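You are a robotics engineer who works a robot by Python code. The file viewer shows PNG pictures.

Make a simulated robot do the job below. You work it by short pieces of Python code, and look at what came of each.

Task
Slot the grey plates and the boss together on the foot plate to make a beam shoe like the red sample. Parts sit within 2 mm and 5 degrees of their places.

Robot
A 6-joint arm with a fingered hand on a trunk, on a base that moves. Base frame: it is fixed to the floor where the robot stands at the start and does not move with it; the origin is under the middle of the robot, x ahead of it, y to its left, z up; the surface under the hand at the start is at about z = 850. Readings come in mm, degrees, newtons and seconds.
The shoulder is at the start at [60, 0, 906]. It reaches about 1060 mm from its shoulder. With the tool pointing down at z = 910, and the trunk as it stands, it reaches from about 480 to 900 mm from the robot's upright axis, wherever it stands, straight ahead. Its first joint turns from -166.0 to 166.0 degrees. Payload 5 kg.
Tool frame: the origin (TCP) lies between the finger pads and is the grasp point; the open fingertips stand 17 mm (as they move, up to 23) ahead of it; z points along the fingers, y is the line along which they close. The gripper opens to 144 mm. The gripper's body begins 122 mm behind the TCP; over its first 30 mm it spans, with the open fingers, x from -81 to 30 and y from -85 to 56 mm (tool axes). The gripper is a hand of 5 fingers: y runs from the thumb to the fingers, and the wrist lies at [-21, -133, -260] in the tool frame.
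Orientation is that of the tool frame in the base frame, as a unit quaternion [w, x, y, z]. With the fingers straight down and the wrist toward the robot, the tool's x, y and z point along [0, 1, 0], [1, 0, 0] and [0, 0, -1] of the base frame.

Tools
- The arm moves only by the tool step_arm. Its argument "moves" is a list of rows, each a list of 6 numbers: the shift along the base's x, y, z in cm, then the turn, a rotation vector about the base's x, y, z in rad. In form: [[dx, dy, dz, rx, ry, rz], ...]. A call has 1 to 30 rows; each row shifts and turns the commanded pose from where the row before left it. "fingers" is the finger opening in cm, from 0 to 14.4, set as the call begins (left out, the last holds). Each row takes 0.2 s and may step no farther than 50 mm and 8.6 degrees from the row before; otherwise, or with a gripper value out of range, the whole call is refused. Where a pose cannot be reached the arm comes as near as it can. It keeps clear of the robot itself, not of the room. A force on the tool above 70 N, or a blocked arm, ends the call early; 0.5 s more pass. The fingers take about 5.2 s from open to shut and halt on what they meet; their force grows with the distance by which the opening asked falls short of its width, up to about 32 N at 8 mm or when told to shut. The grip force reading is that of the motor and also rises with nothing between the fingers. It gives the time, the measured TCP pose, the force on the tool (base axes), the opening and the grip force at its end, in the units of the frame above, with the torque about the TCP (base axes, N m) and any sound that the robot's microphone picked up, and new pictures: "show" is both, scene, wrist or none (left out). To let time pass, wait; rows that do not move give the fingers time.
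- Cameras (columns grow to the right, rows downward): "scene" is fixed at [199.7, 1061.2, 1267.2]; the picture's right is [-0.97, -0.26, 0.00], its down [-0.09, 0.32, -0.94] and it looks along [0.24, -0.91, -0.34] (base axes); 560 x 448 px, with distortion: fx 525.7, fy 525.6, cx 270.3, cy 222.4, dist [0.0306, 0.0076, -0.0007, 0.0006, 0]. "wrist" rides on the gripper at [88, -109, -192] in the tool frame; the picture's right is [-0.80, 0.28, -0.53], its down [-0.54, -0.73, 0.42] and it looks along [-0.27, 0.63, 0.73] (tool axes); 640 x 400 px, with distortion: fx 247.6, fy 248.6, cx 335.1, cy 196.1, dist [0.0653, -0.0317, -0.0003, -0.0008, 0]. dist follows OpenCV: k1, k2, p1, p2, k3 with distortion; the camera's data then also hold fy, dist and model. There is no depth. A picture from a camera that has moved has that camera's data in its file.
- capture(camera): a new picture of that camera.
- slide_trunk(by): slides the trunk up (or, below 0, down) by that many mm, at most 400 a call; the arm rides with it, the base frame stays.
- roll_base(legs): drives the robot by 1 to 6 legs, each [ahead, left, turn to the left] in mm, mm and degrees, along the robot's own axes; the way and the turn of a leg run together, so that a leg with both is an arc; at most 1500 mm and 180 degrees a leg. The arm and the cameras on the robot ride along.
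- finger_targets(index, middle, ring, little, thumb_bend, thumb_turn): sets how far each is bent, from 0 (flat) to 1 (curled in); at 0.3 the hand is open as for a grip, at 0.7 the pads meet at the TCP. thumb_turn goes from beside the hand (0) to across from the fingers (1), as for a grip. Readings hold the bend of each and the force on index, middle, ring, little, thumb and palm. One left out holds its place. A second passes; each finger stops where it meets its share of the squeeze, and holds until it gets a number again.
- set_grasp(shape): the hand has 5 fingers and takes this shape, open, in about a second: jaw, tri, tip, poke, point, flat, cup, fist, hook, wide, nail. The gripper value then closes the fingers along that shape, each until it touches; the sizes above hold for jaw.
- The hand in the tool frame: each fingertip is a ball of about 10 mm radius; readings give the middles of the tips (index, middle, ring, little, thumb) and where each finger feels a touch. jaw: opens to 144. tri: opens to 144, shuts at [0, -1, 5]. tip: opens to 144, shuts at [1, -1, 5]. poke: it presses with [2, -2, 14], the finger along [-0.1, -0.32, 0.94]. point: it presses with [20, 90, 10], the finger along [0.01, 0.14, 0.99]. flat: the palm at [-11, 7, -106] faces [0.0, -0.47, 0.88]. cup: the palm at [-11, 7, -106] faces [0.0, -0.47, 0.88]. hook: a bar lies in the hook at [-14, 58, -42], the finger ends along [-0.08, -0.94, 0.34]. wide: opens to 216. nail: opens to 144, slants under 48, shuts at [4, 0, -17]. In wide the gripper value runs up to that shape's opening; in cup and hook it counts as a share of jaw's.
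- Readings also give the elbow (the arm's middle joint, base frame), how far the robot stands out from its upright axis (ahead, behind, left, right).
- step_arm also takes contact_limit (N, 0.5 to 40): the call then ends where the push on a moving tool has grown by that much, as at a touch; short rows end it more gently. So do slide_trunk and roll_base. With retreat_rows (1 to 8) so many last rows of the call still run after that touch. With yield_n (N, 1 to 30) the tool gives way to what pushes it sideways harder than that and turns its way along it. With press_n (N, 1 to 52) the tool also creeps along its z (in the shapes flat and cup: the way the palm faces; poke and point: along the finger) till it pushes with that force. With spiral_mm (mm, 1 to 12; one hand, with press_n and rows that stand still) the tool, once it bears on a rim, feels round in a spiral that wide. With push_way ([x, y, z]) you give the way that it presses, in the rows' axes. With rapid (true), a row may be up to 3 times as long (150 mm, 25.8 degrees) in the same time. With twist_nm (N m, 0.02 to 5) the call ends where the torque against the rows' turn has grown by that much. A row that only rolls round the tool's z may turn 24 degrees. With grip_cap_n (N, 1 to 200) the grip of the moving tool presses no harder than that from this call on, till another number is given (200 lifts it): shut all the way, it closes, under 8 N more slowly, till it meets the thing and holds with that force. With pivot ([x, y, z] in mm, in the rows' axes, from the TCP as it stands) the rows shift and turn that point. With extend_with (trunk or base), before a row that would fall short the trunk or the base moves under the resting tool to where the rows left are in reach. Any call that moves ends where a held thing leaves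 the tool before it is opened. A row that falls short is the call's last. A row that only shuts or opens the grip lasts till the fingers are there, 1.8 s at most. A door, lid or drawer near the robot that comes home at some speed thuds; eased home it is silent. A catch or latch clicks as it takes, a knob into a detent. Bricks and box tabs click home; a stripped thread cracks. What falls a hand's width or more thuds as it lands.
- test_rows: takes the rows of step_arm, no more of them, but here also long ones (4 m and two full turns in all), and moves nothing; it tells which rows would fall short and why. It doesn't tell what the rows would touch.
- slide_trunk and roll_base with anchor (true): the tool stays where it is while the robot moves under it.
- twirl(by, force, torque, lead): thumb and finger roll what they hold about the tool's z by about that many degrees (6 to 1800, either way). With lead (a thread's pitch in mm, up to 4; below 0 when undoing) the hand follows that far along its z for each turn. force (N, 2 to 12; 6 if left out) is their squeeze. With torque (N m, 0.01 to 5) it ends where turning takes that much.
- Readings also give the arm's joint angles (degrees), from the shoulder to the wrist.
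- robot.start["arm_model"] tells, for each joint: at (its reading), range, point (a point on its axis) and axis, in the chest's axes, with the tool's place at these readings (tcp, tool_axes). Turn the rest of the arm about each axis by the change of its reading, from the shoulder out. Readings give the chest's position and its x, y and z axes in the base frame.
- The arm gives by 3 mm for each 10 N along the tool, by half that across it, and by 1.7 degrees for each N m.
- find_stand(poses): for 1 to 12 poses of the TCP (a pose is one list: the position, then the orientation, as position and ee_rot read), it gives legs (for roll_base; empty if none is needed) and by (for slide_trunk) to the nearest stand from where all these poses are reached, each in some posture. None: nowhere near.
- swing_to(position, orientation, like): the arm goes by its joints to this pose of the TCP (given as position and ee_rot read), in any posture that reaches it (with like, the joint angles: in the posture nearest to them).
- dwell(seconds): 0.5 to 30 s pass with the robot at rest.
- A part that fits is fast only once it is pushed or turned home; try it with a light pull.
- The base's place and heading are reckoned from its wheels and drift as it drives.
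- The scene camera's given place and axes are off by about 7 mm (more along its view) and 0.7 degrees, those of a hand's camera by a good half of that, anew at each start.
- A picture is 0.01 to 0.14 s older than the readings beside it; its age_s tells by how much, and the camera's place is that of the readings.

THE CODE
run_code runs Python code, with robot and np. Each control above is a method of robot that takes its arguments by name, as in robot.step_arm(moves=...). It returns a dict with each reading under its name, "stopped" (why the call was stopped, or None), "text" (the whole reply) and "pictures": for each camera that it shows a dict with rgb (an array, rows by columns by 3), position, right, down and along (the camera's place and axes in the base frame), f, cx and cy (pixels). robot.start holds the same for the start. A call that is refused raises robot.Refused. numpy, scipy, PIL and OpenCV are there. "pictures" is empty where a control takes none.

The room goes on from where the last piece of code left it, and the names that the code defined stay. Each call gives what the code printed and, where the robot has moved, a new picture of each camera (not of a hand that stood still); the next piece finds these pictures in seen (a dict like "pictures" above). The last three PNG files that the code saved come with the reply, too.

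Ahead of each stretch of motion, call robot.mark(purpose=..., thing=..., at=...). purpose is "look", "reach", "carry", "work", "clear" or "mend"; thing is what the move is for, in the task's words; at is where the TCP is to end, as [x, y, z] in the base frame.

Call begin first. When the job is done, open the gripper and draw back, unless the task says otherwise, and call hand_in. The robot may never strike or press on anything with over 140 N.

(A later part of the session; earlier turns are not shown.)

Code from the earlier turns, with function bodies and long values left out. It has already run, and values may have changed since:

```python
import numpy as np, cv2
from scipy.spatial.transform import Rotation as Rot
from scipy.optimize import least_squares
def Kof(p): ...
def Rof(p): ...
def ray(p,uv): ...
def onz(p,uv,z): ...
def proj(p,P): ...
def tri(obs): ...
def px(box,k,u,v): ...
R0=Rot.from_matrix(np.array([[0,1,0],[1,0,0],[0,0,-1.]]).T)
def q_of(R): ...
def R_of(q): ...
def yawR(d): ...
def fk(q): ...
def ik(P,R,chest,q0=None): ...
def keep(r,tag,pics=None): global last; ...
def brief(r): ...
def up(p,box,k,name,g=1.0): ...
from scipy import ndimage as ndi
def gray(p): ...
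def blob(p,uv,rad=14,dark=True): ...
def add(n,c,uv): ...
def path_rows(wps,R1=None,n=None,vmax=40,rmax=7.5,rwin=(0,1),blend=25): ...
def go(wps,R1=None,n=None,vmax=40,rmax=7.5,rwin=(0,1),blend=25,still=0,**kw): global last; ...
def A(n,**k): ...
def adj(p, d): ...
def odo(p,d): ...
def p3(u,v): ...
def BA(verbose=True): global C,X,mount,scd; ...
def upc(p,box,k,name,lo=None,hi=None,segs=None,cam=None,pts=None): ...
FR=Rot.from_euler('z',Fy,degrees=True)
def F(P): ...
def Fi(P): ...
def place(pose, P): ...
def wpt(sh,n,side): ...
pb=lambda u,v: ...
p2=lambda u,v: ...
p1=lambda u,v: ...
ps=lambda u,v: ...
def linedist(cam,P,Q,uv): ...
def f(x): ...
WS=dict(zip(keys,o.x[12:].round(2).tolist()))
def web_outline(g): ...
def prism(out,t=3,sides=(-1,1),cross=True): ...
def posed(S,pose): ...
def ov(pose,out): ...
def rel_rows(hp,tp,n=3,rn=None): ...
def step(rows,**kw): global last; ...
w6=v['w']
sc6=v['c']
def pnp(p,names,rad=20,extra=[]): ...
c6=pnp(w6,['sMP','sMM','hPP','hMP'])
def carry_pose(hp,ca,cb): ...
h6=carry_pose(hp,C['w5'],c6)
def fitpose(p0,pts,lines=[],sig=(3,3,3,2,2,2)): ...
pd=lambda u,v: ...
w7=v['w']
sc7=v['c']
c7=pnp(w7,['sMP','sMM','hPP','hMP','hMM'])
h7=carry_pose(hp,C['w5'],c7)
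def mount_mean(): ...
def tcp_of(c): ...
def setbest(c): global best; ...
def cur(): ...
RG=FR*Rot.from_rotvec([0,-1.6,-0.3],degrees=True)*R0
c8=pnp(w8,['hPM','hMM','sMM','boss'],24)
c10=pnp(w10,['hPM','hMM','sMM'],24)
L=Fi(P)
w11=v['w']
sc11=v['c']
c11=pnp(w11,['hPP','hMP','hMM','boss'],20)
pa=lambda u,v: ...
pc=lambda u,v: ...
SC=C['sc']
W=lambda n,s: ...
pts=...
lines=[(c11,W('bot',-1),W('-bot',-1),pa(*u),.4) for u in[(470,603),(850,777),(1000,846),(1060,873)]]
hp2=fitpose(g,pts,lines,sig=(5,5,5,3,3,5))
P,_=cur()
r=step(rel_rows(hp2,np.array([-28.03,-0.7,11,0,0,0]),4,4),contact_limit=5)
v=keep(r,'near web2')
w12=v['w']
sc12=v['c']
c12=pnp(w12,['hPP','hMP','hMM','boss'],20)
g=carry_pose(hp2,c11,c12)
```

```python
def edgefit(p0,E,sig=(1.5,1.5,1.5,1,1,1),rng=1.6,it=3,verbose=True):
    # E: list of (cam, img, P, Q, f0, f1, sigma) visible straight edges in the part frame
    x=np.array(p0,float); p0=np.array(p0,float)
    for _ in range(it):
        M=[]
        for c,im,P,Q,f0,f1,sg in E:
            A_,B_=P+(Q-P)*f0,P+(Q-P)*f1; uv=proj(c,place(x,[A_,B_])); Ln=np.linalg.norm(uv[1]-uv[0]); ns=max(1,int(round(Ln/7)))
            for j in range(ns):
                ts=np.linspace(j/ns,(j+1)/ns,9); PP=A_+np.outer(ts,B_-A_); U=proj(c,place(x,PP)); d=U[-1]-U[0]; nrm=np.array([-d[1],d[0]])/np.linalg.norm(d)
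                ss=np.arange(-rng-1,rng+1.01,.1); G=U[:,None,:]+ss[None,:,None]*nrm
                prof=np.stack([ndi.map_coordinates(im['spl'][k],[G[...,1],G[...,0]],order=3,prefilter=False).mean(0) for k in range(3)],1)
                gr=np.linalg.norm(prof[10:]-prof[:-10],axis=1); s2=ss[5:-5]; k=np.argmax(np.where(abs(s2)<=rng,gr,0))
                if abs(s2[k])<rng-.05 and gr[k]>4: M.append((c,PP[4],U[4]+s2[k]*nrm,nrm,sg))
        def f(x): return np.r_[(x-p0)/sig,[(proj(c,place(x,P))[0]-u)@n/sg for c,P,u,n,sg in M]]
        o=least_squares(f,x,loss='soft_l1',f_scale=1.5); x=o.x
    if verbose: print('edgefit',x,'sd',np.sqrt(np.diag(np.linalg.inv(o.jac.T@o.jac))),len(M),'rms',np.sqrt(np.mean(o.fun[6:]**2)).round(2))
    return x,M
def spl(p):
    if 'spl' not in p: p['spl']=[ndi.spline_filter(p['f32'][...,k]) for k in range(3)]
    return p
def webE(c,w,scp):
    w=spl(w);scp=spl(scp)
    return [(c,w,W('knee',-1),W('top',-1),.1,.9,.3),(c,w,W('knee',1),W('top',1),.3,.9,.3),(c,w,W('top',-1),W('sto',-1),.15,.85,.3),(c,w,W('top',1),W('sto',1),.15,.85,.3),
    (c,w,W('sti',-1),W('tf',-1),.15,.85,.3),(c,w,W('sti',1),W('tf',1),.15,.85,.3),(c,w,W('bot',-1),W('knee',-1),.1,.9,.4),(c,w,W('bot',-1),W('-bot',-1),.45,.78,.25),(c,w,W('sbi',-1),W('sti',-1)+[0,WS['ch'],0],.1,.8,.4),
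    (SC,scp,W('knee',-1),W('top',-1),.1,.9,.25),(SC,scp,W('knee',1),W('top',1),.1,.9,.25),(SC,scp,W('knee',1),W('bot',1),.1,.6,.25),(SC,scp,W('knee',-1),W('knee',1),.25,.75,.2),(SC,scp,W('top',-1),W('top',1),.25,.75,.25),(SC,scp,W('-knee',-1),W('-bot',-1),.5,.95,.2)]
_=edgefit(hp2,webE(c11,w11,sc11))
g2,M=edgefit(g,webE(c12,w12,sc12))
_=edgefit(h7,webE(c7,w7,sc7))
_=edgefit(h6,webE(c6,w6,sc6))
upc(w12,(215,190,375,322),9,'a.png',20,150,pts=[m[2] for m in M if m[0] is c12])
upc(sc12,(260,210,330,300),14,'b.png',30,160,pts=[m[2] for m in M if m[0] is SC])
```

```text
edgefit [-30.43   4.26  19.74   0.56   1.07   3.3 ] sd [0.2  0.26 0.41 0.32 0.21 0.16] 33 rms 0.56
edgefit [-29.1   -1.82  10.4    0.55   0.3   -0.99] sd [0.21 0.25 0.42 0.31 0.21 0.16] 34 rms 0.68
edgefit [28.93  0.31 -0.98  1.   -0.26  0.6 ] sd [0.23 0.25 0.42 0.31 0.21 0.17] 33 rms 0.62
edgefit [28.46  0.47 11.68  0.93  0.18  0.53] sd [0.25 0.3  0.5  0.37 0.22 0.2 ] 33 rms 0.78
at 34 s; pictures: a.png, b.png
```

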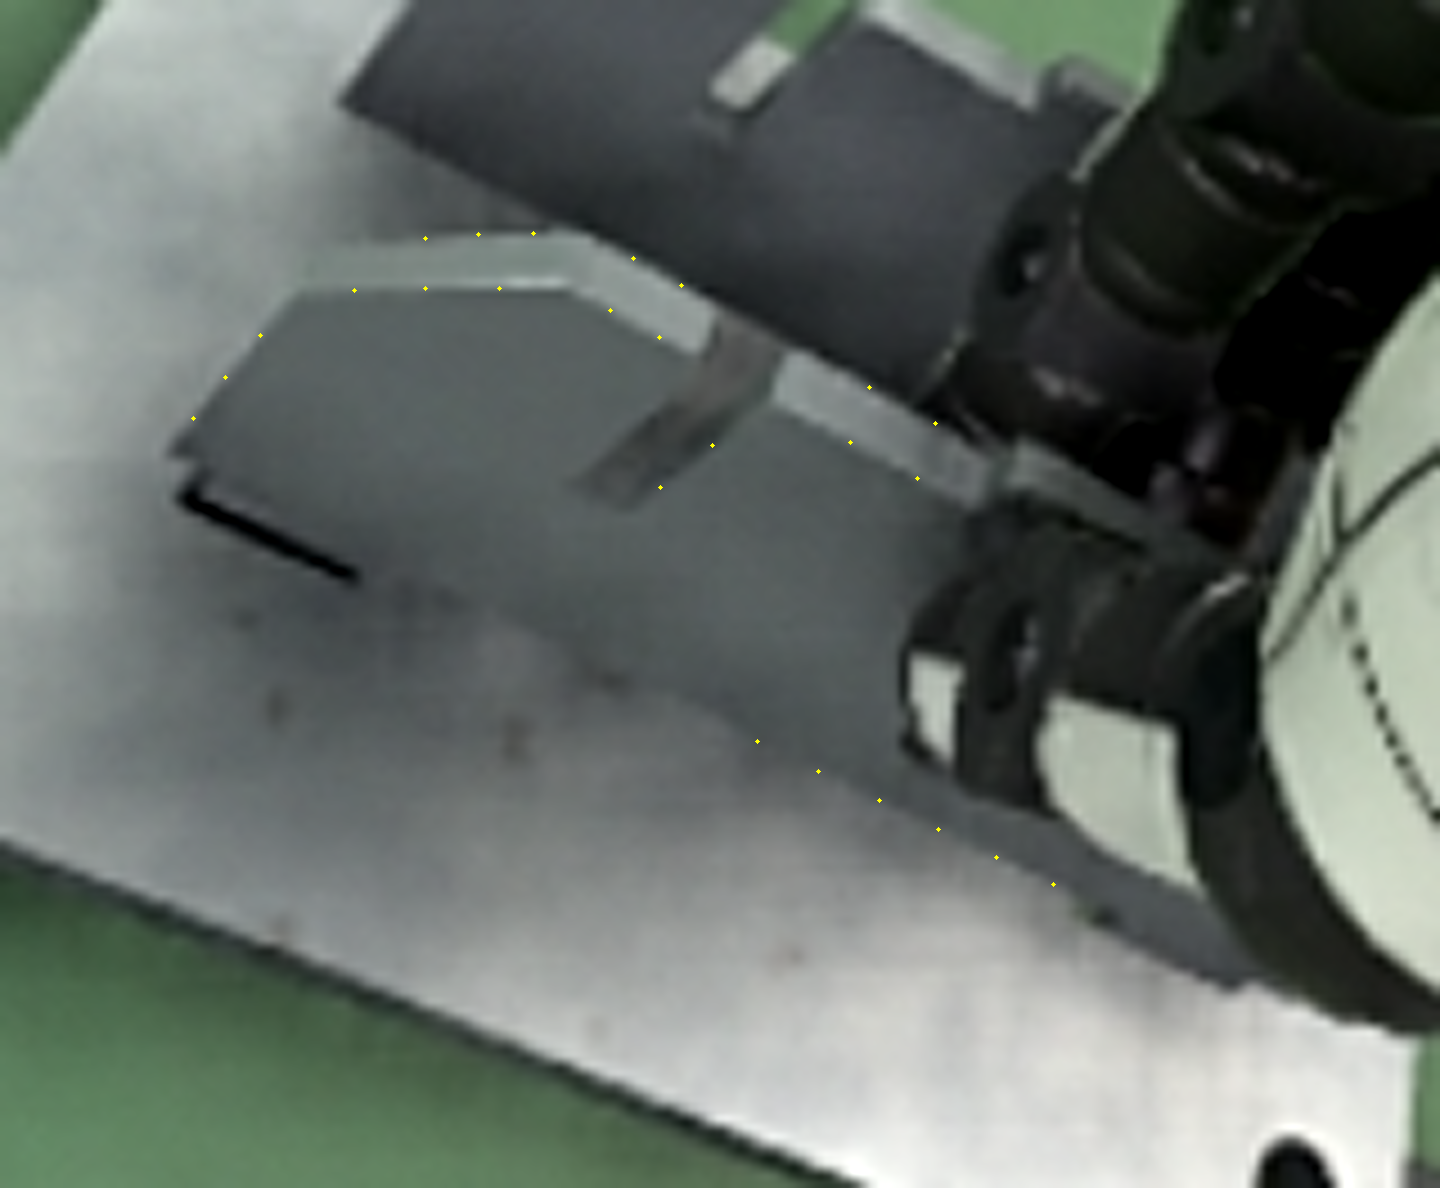

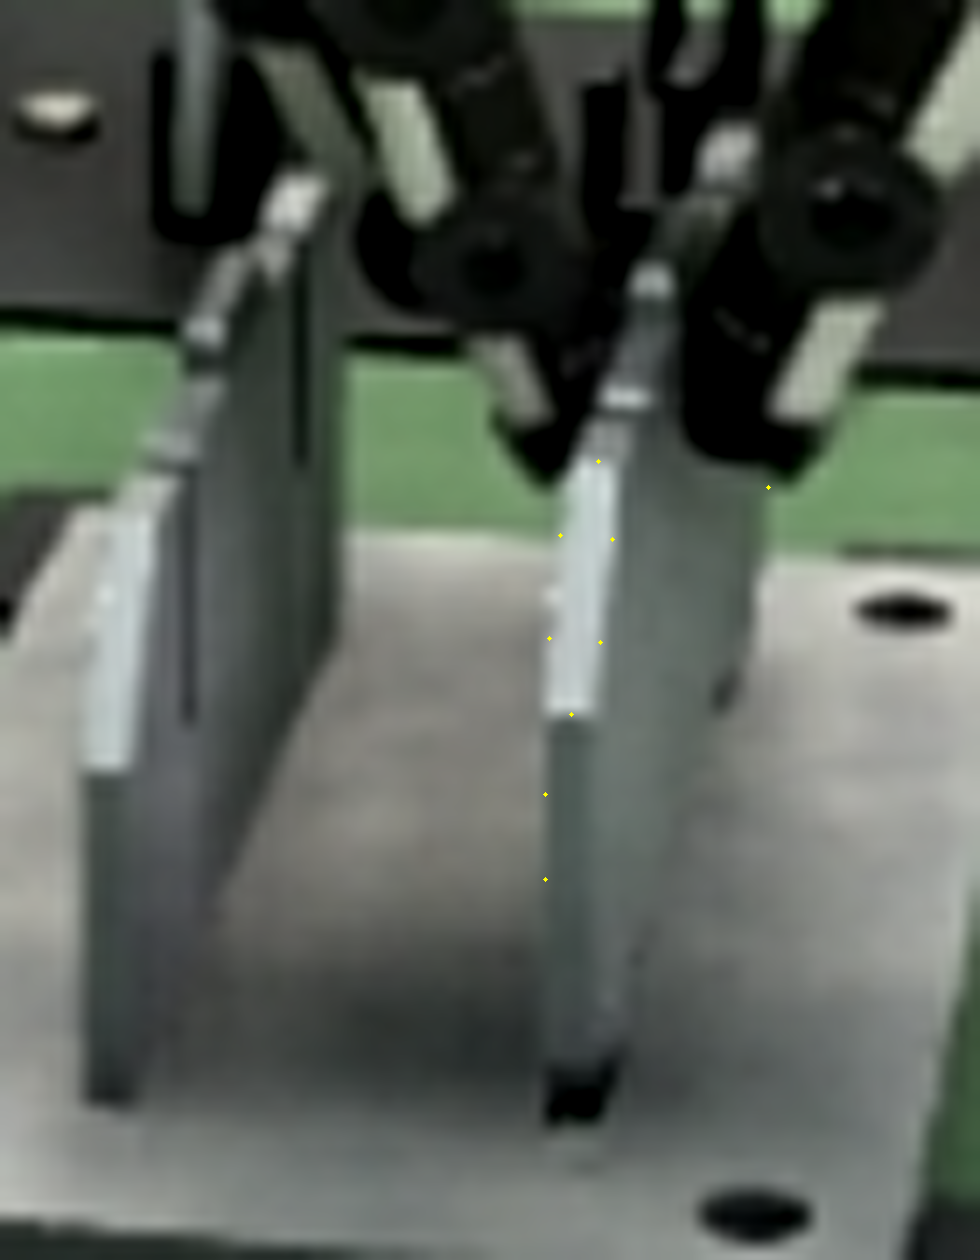

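```python
robot.mark(purpose='work',thing='grey plate (second long web): tabs into the foot plate',at=[376.5,193.5,922])
h=np.array([-28.9,-1.6,11,0,0,-1.05])
r=step(rel_rows(h,np.array([-28.03,0,10,0,0,0]),2,2)+[[0,0,-.2,0,0,0]]*7+[[0]*6]*2,contact_limit=11)
v=keep(r,'in web2'); w13=v['w']; sc13=v['c']
c13=pnp(w13,['hPP','hMP','hMM','boss'],20); setbest(c13)
g=carry_pose(g2,c12,c13); print(g)
tp=np.array([-28.03,0,0,0,0,0]); _=edgefit(g,webE(c13,w13,sc13))
upc(w13,(215,170,375,322),9,'a.png',20,150,ov(tp,web_outline(WS)),c13)
upc(sc13,(260,210,330,300),14,'b.png',30,160)
```

```text
shift [ 0.78  1.71 -1.  ] turn [0.   0.   1.05]
{'stopped': None, 'time_s': 36.9, 'position': [377.0, 193.6, 923.4], 'ee_rot': [0.015, 0.7, 0.714, 0.016], 'wrist_force': [-0.7, 4.0, 4.5], 'ft_torque': [0.01, -0.02, 0.05], 'opening': 0.0, 'grip_force': 31.5, 'finger forces': [15.8, 14.6, 0.0, 0.0, 30.9, 0.0], 'fingertips': [[10.4, 8.1, 5.4], [-13.3, 10.2, 4.4], [-36.1, -5.8, -93.2], [-51.4, -7.8, -100.7], [-0.9, -12.9, 4.0]]}
mean force [-0.29, 2.34, 3.59]
pnp [ 0.15  0.07  0.42  0.02 -0.06 -0.  ] [[-0.0, 0.0], [0.1, -0.1], [-0.0, 0.1], [-0.1, -0.1]]
tcp by camera [377.04 194.16 922.94] read [377.0, 193.6, 923.4]
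[-27.62   0.62   0.24   0.63   0.16  -0.17]
edgefit [-27.18  -0.75  -0.15   0.75   0.13   0.01] sd [0.21 0.25 0.41 0.31 0.2  0.16] 34 rms 0.75
at 37 s; pictures: scene, wrist, a.png, b.png
```

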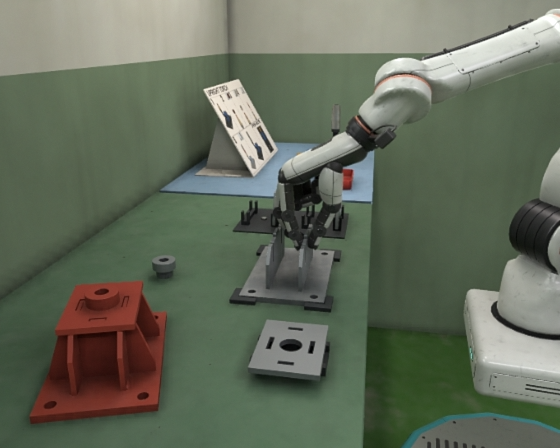

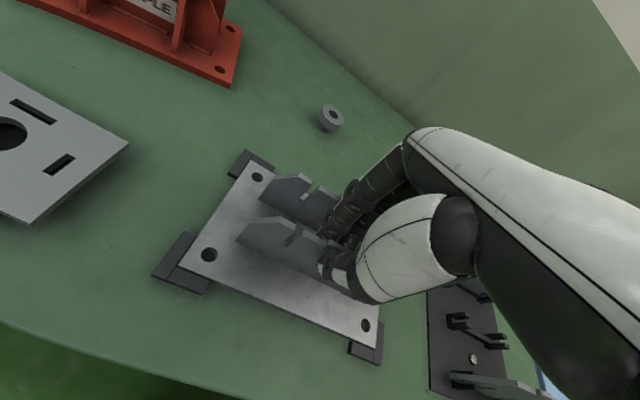

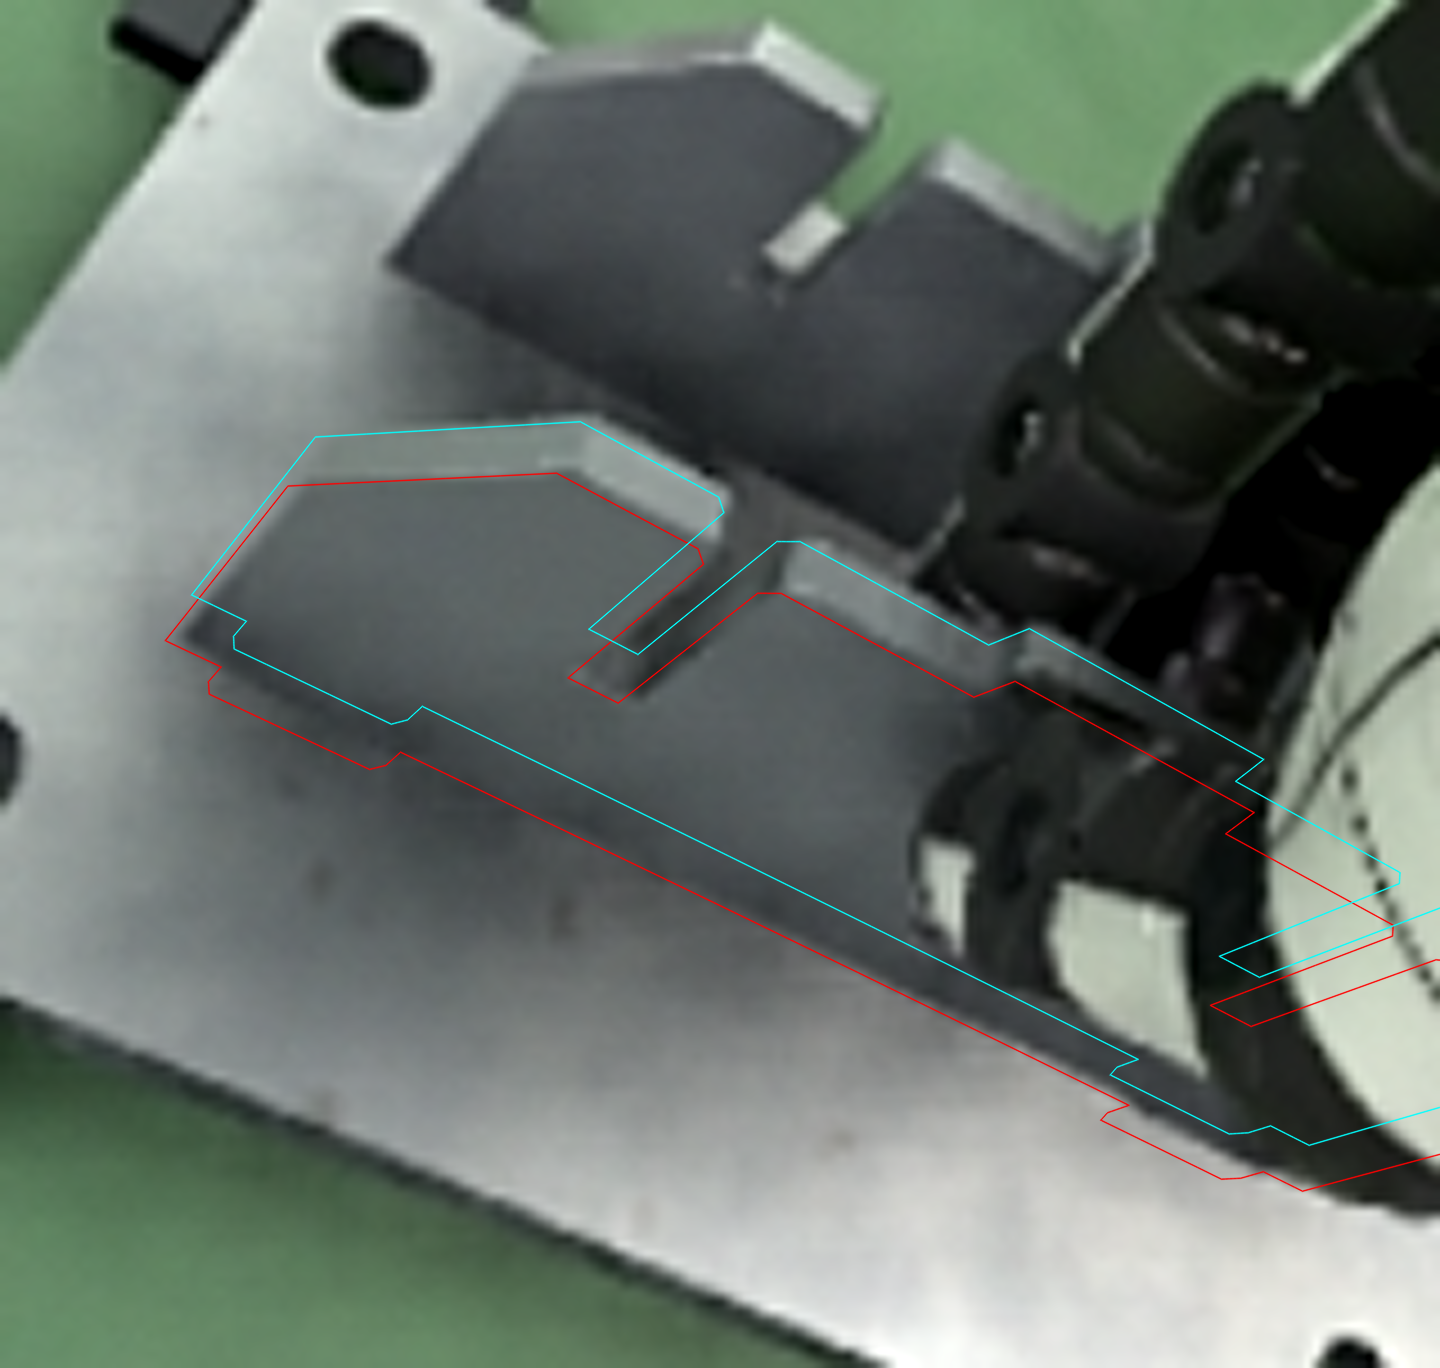

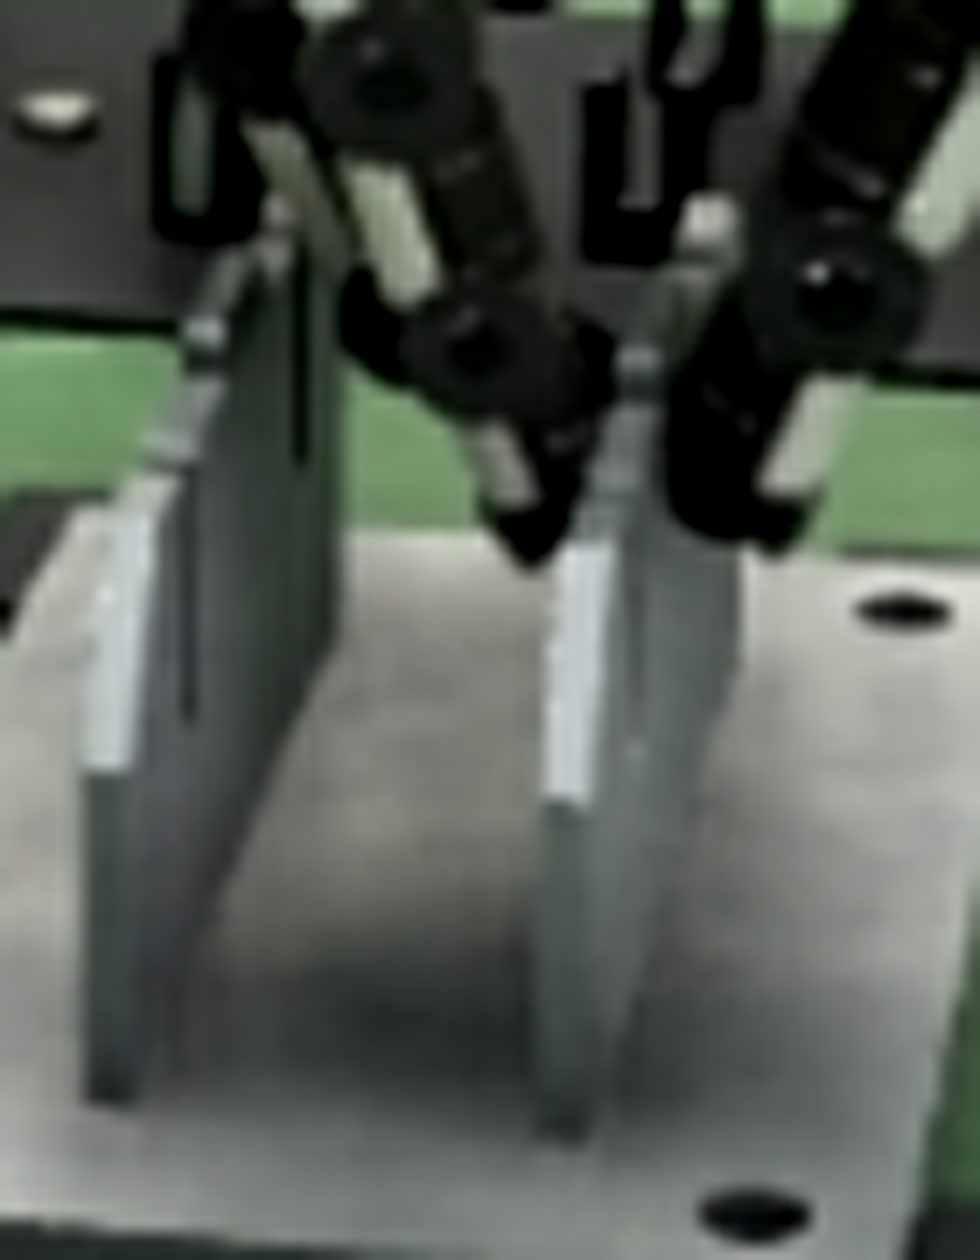

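```python
rs0=dict(L=62,T=45,K=12,H=70,S=28,W=3.4,D=35,t=3,tw=9.5,th=6,ch=1.5)
def rpt(g,n,side):
    v,w={'top':(g['T'],g['H']),'knee':(g['L'],g['K']),'bot':(g['L'],0),'seo':(g['S']+g['W'],g['D']),'sei':(g['S']-g['W'],g['D']),
     'smo':(g['S']+g['W'],0),'smi':(g['S']-g['W'],0),'tf':(g['tw'],g['H']),'tt':(g['tw']-1,g['H']+g['th']),'tc':(0,g['H']+g['th'])}[n.strip('-')]
    return np.array([side*g['t'],-v if n[0]=='-' else v,w])
p8=lambda u,v:px((200,200),8,u,v); p10=lambda u,v:px((200,190),8,u,v)
RO=[(0,C['w3'],'top',-1,p3(409,861)),(0,C['w3'],'top',1,p3(433,807)),(0,C['w3'],'tf',-1,p3(675,988)),(0,C['w3'],'tc',0,p3(772,992)),(0,C['w3'],'-top',-1,p3(1032,1166)),(0,C['w3'],'-top',1,p3(1044,1115)),(0,C['w3'],'knee',1,p3(160,797)),
(0,C['w2'],'top',-1,p2(337,750)),(0,C['w2'],'top',1,p2(361,707)),(0,C['w2'],'tf',-1,p2(581,865)),(0,C['w2'],'tc',0,p2(673,866)),(0,C['w2'],'-top',-1,p2(920,1028)),(0,C['w2'],'-top',1,p2(932,983)),(0,C['w2'],'knee',1,p2(126,704)),
(0,C['w1'],'top',0,p1(624,389)),(0,C['w1'],'tc',0,p1(800,461)),(0,C['w1'],'bot',-1,p1(412,440)),(0,SC,'top',0,ps(441,222)),(0,SC,'tc',0,ps(474,163)),(0,SC,'bot',0,ps(432,487)),
(0,c10,'bot',-1,p10(645,55)),(0,c10,'sei',-1,p10(960,85)),(0,c10,'smi',-1,p10(868,158)),(0,c8,'sei',-1,p8(860,83)),
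(1,c8,'top',-1,p8(365,940)),(1,c8,'top',1,p8(395,883)),(1,c8,'knee',1,p8(75,880)),(1,c8,'tf',-1,p8(675,1082)),(1,c8,'tc',0,p8(798,1085)),(1,c8,'bot',-1,p8(30,940)),
(1,c10,'top',-1,p10(478,1005)),(1,c10,'top',1,p10(510,933)),(1,c10,'knee',1,p10(135,930)),(1,c10,'tf',-1,p10(815,1165)),(1,c10,'tc',0,p10(957,1175)),(1,c10,'bot',-1,p10(82,1003)),
(1,SC,'bot',0,ps(935,515)),(1,SC,'top',0,ps(952,250)),(1,C['w1'],'bot',-1,p1(180,1112))]
rk=list(rs0)
def f(x):
    sh=dict(zip(rk,x[12:])); r=[(x[12:]-list(rs0.values()))/np.array([4,3,6,.3,.2,.4,1,.1,2,1,1]),x[[3,9]]/.1,x[[5,11]]/.4]
    for k,c,n,sd,uv in RO: r.append((proj(c,place(x[6*k:6*k+6],rpt(sh,n,sd)))[0]-uv)/.4)
    return np.concatenate(r)
o=least_squares(f,np.r_[76,-291,4,0,0,0,-64,-291,4,0,0,0,list(rs0.values())],loss='soft_l1',f_scale=2)
RS=dict(zip(rk,o.x[12:].round(2).tolist())); print(RS,o.x[:6],o.x[6:12],o.cost); rib_rack=[o.x[:6].copy(),o.x[6:12].copy()]
print([(n,(proj(c,place(o.x[6*k:6*k+6],rpt(RS,n,sd)))[0]-uv).round(1).tolist()) for k,c,n,sd,uv in RO])
```

```text
{'L': 64.47, 'T': 44.34, 'K': 8.65, 'H': 69.92, 'S': 28.07, 'W': 3.12, 'D': 34.56, 't': 2.84, 'tw': 9.71, 'th': 5.89, 'ch': 1.5} [  75.29 -290.89    3.96   -0.03   -0.06   -0.06] [ -65.1  -290.99    4.15    0.03   -0.04    0.03] 51.33232671858851
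[('top', [0.1, -0.2]), ('top', [0.4, 0.0]), ('tf', [-0.3, -0.0]), ('tc', [0.4, 0.3]), ('-top', [0.3, 0.2]), ('-top', [-0.1, -0.1]), ('knee', [0.3, -0.1]), ('top', [-0.2, 0.3]), ('top', [-0.1, -0.2]), ('tf', [-0.3, -0.1]), ('tc', [-0.5, 0.3]), ('-top', [-0.1, -0.4]), ('-top', [0.0, -0.6]), ('knee', [-0.0, -0.1]), ('top', [0.2, 0.1]), ('tc', [0.3, 0.6]), ('bot', [0.1, 0.6]), ('top', [0.4, 0.2]), ('tc', [-0.2, -0.2]), ('bot', [-0.3, -0.6]), ('bot', [-0.5, -1.2]), ('sei', [0.7, -0.0]), ('smi', [-1.5, 2.8]), ('sei', [-0.1, 0.4]), ('top', [-0.3, 0.3]), ('top', [-0.3, -0.3]), ('knee', [-0.1, -0.2]), ('tf', [-0.3, 0.3]), ('tc', [-0.9, 0.3]), ('bot', [-0.0, -0.1]), ('top', [0.1, -0.2]), ('top', [0.1, 0.0]), ('knee', [0.1, 1.0]), ('tf', [1.4, 0.1]), ('tc', [0.3, -0.6]), ('bot', [0.4, 0.3]), ('bot', [-0.4, -0.1]), ('top', [-0.5, -0.1]), ('bot', [-0.8, -1.1])]
at 37 s; pictures: none, as the robot has not moved
```

```python
P,_=cur()
robot.mark(purpose='clear',thing='grey plate (second long web)',at=[377,194,965])
r=step([[0,0,.2,0,0,0],[0,0,.1,0,0,0],[0]*6],fingers=1.4)
RG=FR*Rot.from_rotvec([0,-2.0,-1.3],degrees=True)*R0
G=F([76.6,-291,70.3]); print(G)
robot.mark(purpose='reach',thing='grey plate (first short rib) in the rack',at=G.tolist())
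P,_=cur()
r=go([(P[0],P[1],985),G+[0,0,52],G+[0,0,30]],RG,vmax=32,blend=28,rwin=(.15,.9))
v=keep(r,'above rib1'); w14=v['w']; sc14=v['c']
c14=pnp(w14,['hPM','boss'],20); setbest(c14)
def rib_outline(g):
    h=[(g['tw']-1,g['H']+g['th']),(g['tw'],g['H']),(g['T'],g['H']),(g['L'],g['K']),(g['L'],0),(g['S']+g['W']+g['ch'],0),(g['S']+g['W'],2),(g['S']+g['W'],g['D']),(g['S']-g['W'],g['D']),(g['S']-g['W'],2),(g['S']-g['W']-g['ch'],0)]
    return h+[(-a,b) for a,b in h[::-1]]
upc(w14,(200,200,380,350),8,'a.png',20,150,ov(rib_rack[0],rib_outline(RS)),c14)
upc(sc14,(260,210,330,300),14,'b.png',30,160,ov(np.array([-28.03,0,0,0,0,0]),web_outline(WS))+ov(np.array([28.07,0,0,0,0,0]),web_outline(WS)),SC)
```

```text
{'stopped': None, 'time_s': 38.0, 'position': [376.3, 193.8, 921.5], 'ee_rot': [0.015, 0.699, 0.715, 0.015], 'wrist_force': [-1.3, 0.0, -0.2], 'ft_torque': [0.0, -0.03, 0.01], 'opening': 16.5, 'grip_force': 0.1, 'finger forces': [0.1, 0.2, 0.0, 0.0, 0.0, 0.0], 'fingertips': [[11.8, 17.2, 5.4], [-11.3, 17.2, 5.9], [-35.0, -9.3, -85.7], [-52.2, -10.4, -93.9], [-0.5, -19.1, 4.0]]}
[500.22 -87.2  930.97]
{'stopped': None, 'time_s': 42.1, 'position': [500.5, -88.3, 961.4], 'ee_rot': [0.014, 0.688, 0.725, 0.012], 'wrist_force': [0.9, 0.3, 0.3], 'ft_torque': [0.0, -0.03, -0.04], 'opening': 14.9, 'grip_force': 0.0, 'finger forces': [0.1, 0.0, 0.0, 0.0, 0.0, 0.0], 'fingertips': [[12.4, 17.0, 6.2], [-11.3, 17.2, 5.9], [-34.6, -9.9, -78.9], [-52.7, -12.4, -87.8], [0.3, -18.3, 3.7]]}
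pnp [-0.25  0.17 -0.37 -0.05 -0.01  0.04] [[-0.0, 0.0], [0.0, -0.0]]
tcp by camera [501.08 -88.96 961.34] read [500.5, -88.3, 961.4]
at 42 s; pictures: scene, wrist, a.png, b.png
```

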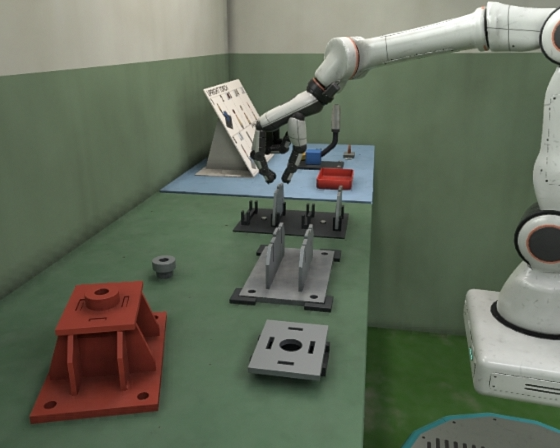

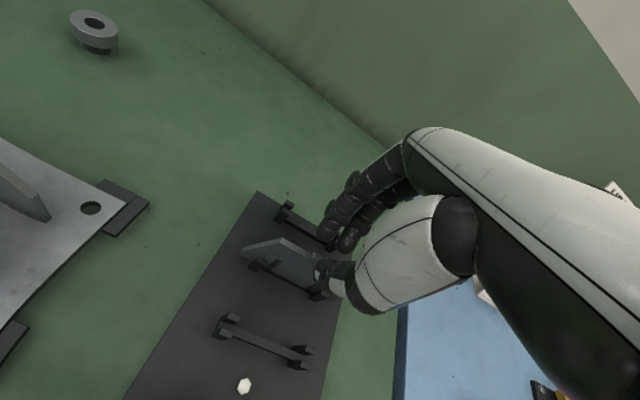

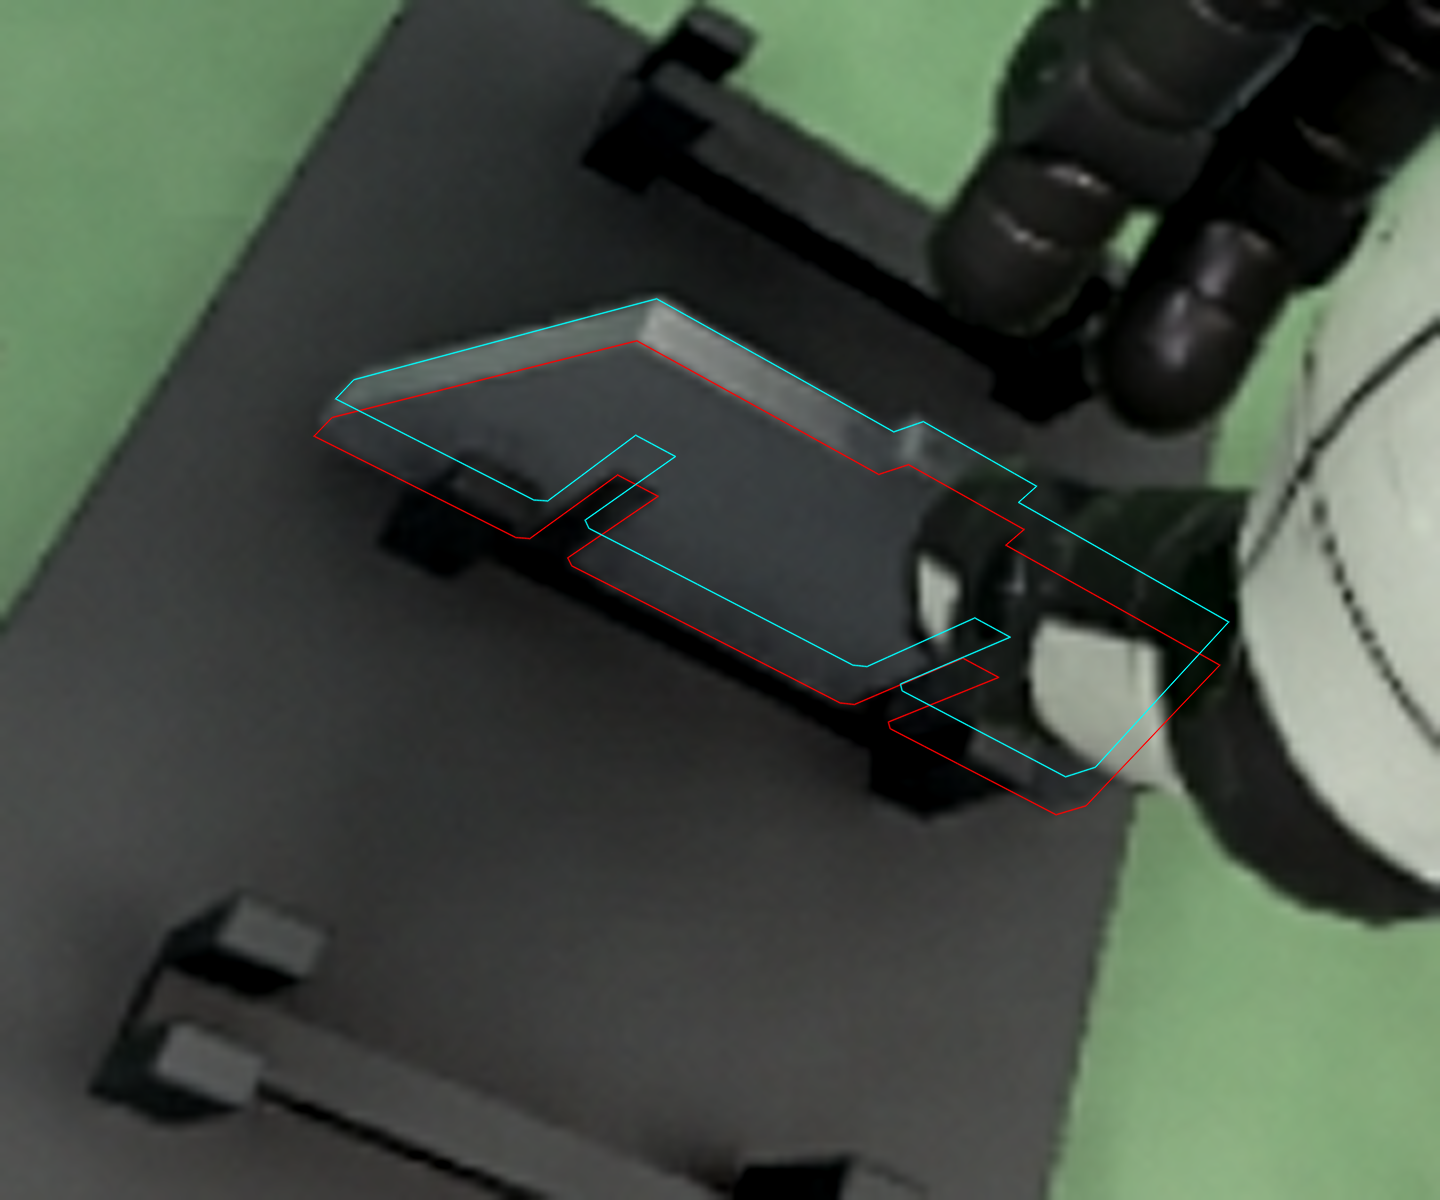

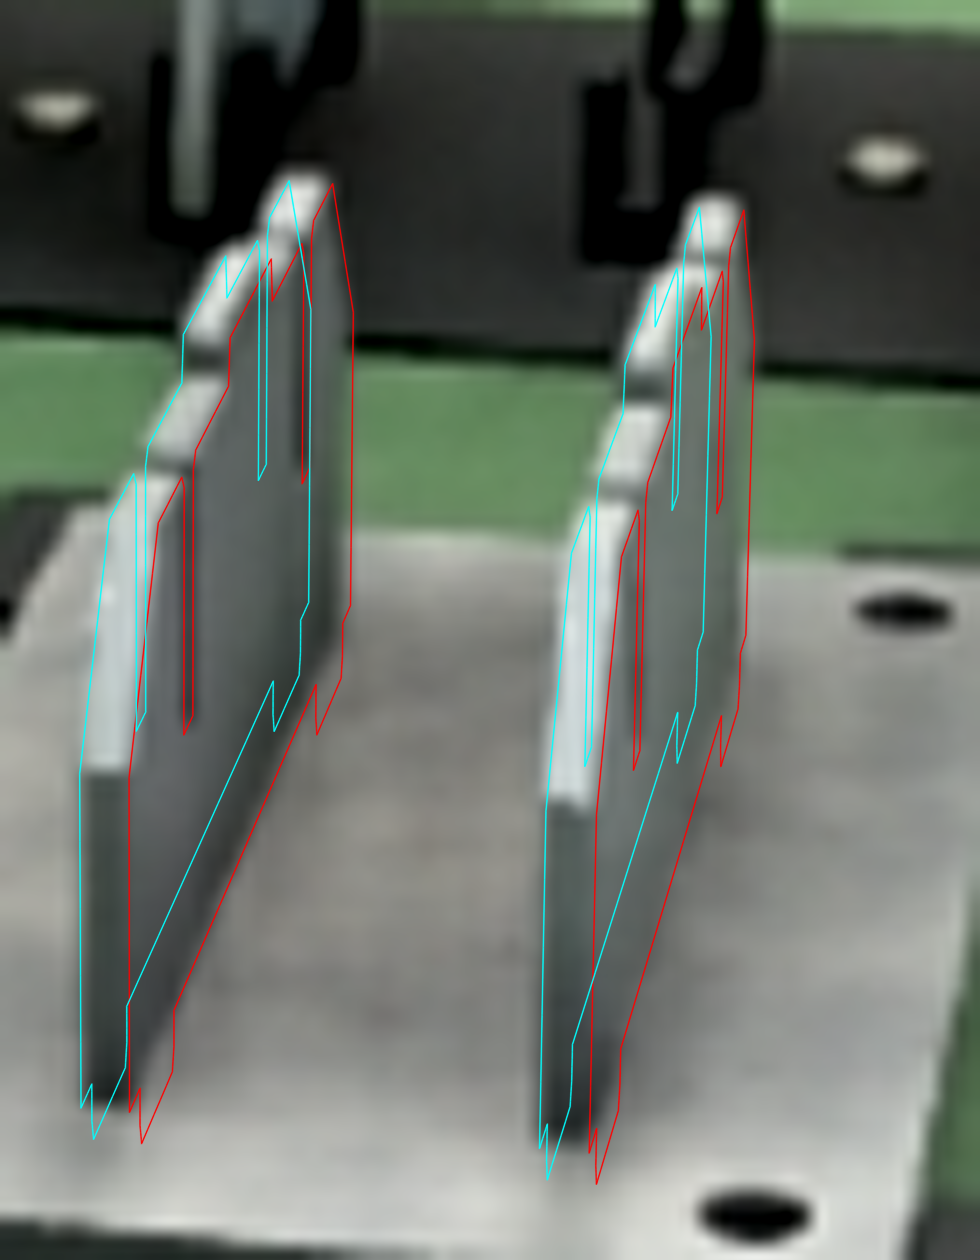

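```python
G=F([76.6,-290.9,70.8])
r=go([G],RG,n=5)
r=step([[0]*6],fingers=0); print(r['touch'])
v=keep(r,'grip rib1'); w15=v['w']
c15=pnp(w15,['hPM'],24); setbest(c15); print(Fi(cur()[0]))
upc(w15,(200,190,380,350),8,'a.png',20,150,ov(rib_rack[0],rib_outline(RS)),c15)
```

```text
{'stopped': None, 'time_s': 43.6, 'position': [498.1, -86.7, 931.6], 'ee_rot': [0.01, 0.688, 0.725, 0.014], 'wrist_force': [0.5, -0.9, 0.3], 'ft_torque': [0.07, -0.03, 0.02], 'opening': 14.9, 'grip_force': 0.2, 'finger forces': [0.1, 0.0, 0.1, 0.0, 0.1, 0.0], 'fingertips': [[12.4, 17.0, 6.2], [-11.3, 17.2, 5.9], [-34.6, -9.9, -78.9], [-52.7, -12.4, -87.8], [0.3, -18.3, 3.7]]}
{'stopped': None, 'time_s': 45.6, 'position': [498.3, -86.4, 931.1], 'ee_rot': [0.01, 0.688, 0.725, 0.014], 'wrist_force': [0.2, 0.4, -1.0], 'ft_torque': [0.07, -0.03, -0.01], 'opening': 2.2, 'grip_force': 31.5, 'finger forces': [16.3, 12.7, 0.1, 0.1, 28.1, 0.0], 'fingertips': [[10.7, 9.2, 6.4], [-14.3, 9.6, 5.3], [-35.5, -8.6, -90.4], [-51.8, -9.3, -99.1], [-1.5, -10.8, 3.8]]}
mean force [0.71, 0.47, 0.11]
[[10.4, 1.2, 5.2], [-15.5, 2.8, 4.0], None, None, [-1.4, -2.7, 4.0]]
pnp [ 0.44 -0.98  0.4   0.04  0.04  0.04] [[0.0, -0.0]]
tcp by camera [499.52 -86.46 930.79] read [498.3, -86.4, 931.1]
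[  75.95 -290.2    70.11]
at 46 s; pictures: scene, wrist, a.png
```

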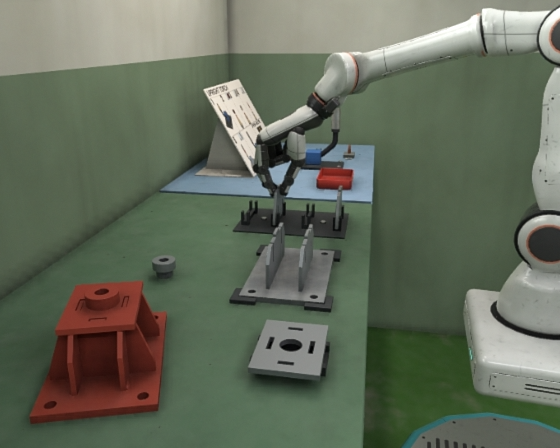

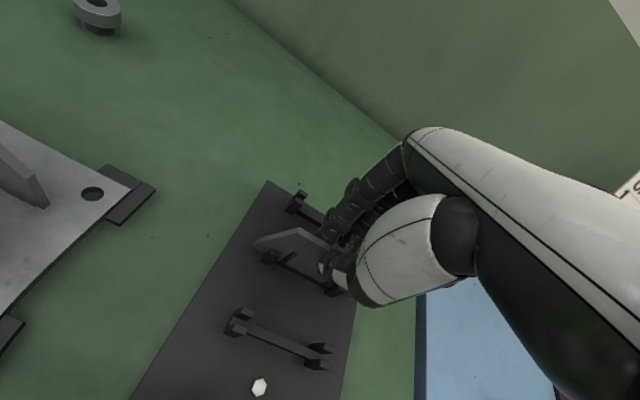

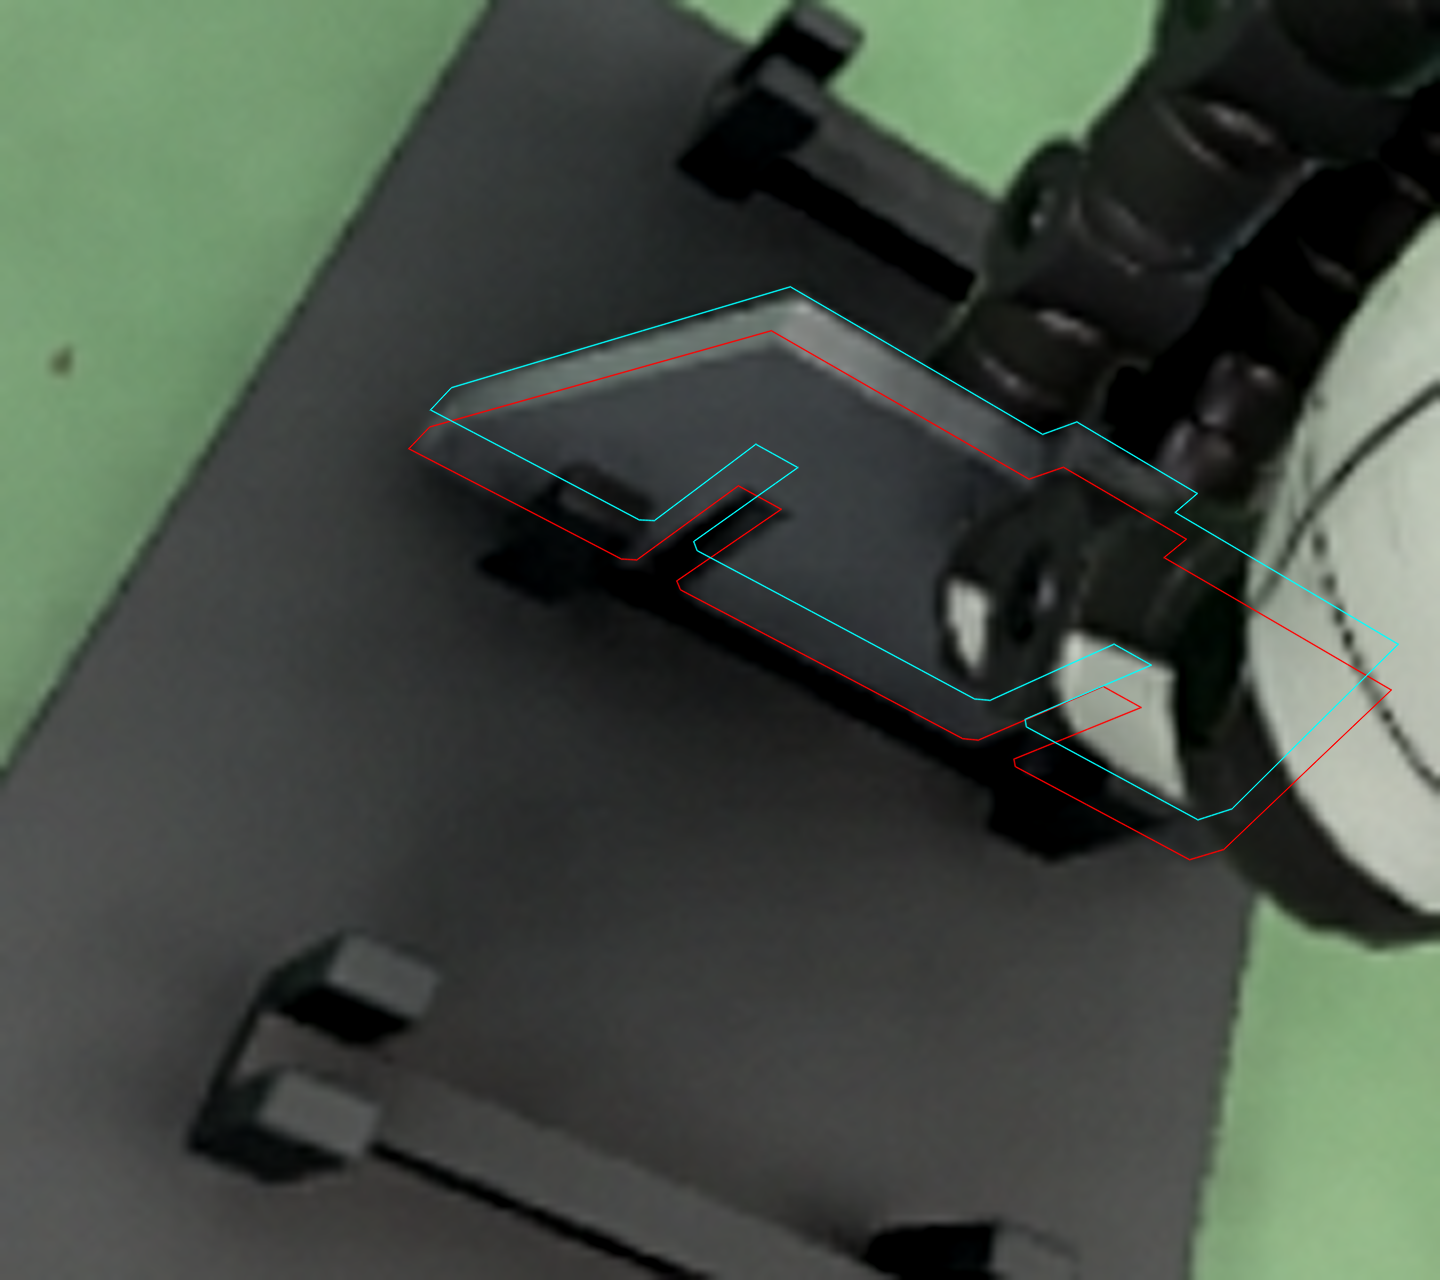

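```python
P,_=cur(); L=Fi(P)
RG90=Rot.from_euler('z',90,degrees=True)*RG
wps=[F(L+[0,0,105]),F([0,-40.7,178]),F([0,-40.7,149])]
print(robot.test_rows(moves=path_rows(wps,RG90,vmax=28,rwin=(.13,.9),blend=40))['text'])
robot.mark(purpose='carry',thing='grey plate (first short rib) to the notches of the webs',at=F([0,-40.7,66]).tolist())
r=go(wps,RG90,vmax=28,rwin=(.13,.9),blend=40,still=2)
v=keep(r,'hover rib1'); w16=v['w']; sc16=v['c']
c16=adj(w16,mount)
for n in('hPP','hPM','hMM','hMP','boss'): print(n,proj(c16,X[n]))
upc(w16,(180,170,400,340),7,'a.png',20,150)
upc(sc16,(245,180,340,300),11,'b.png',20,160)
```

```text
every row is in reach
fingertips at the last pose, as now bent (base frame): [[393.0, 166.0, 1005.0], [418.0, 168.0, 1006.0], [441.0, 147.0, 1101.0], [457.0, 148.0, 1109.0], [406.0, 146.0, 1007.0]]
{'stopped': None, 'time_s': 49.7, 'position': [404.4, 157.1, 1008.8], 'ee_rot': [0.0, -0.027, 1.0, 0.016], 'wrist_force': [1.0, 0.9, -2.8], 'ft_torque': [0.02, -0.01, 0.01], 'opening': 2.2, 'grip_force': 31.7, 'finger forces': [15.5, 12.8, 0.0, 0.0, 28.1, 0.1], 'fingertips': [[10.7, 9.2, 6.4], [-14.8, 9.9, 5.1], [-34.5, -6.3, -92.9], [-52.8, -7.3, -100.3], [-1.5, -10.8, 3.8]]}
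hPP [[331.62 225.3 ]]
hPM [[294.01 342.6 ]]
hMM [[217.4  309.88]]
hMP [[281.2  194.15]]
boss [[410.26 293.55]]
at 50 s; pictures: scene, wrist, a.png, b.png
```

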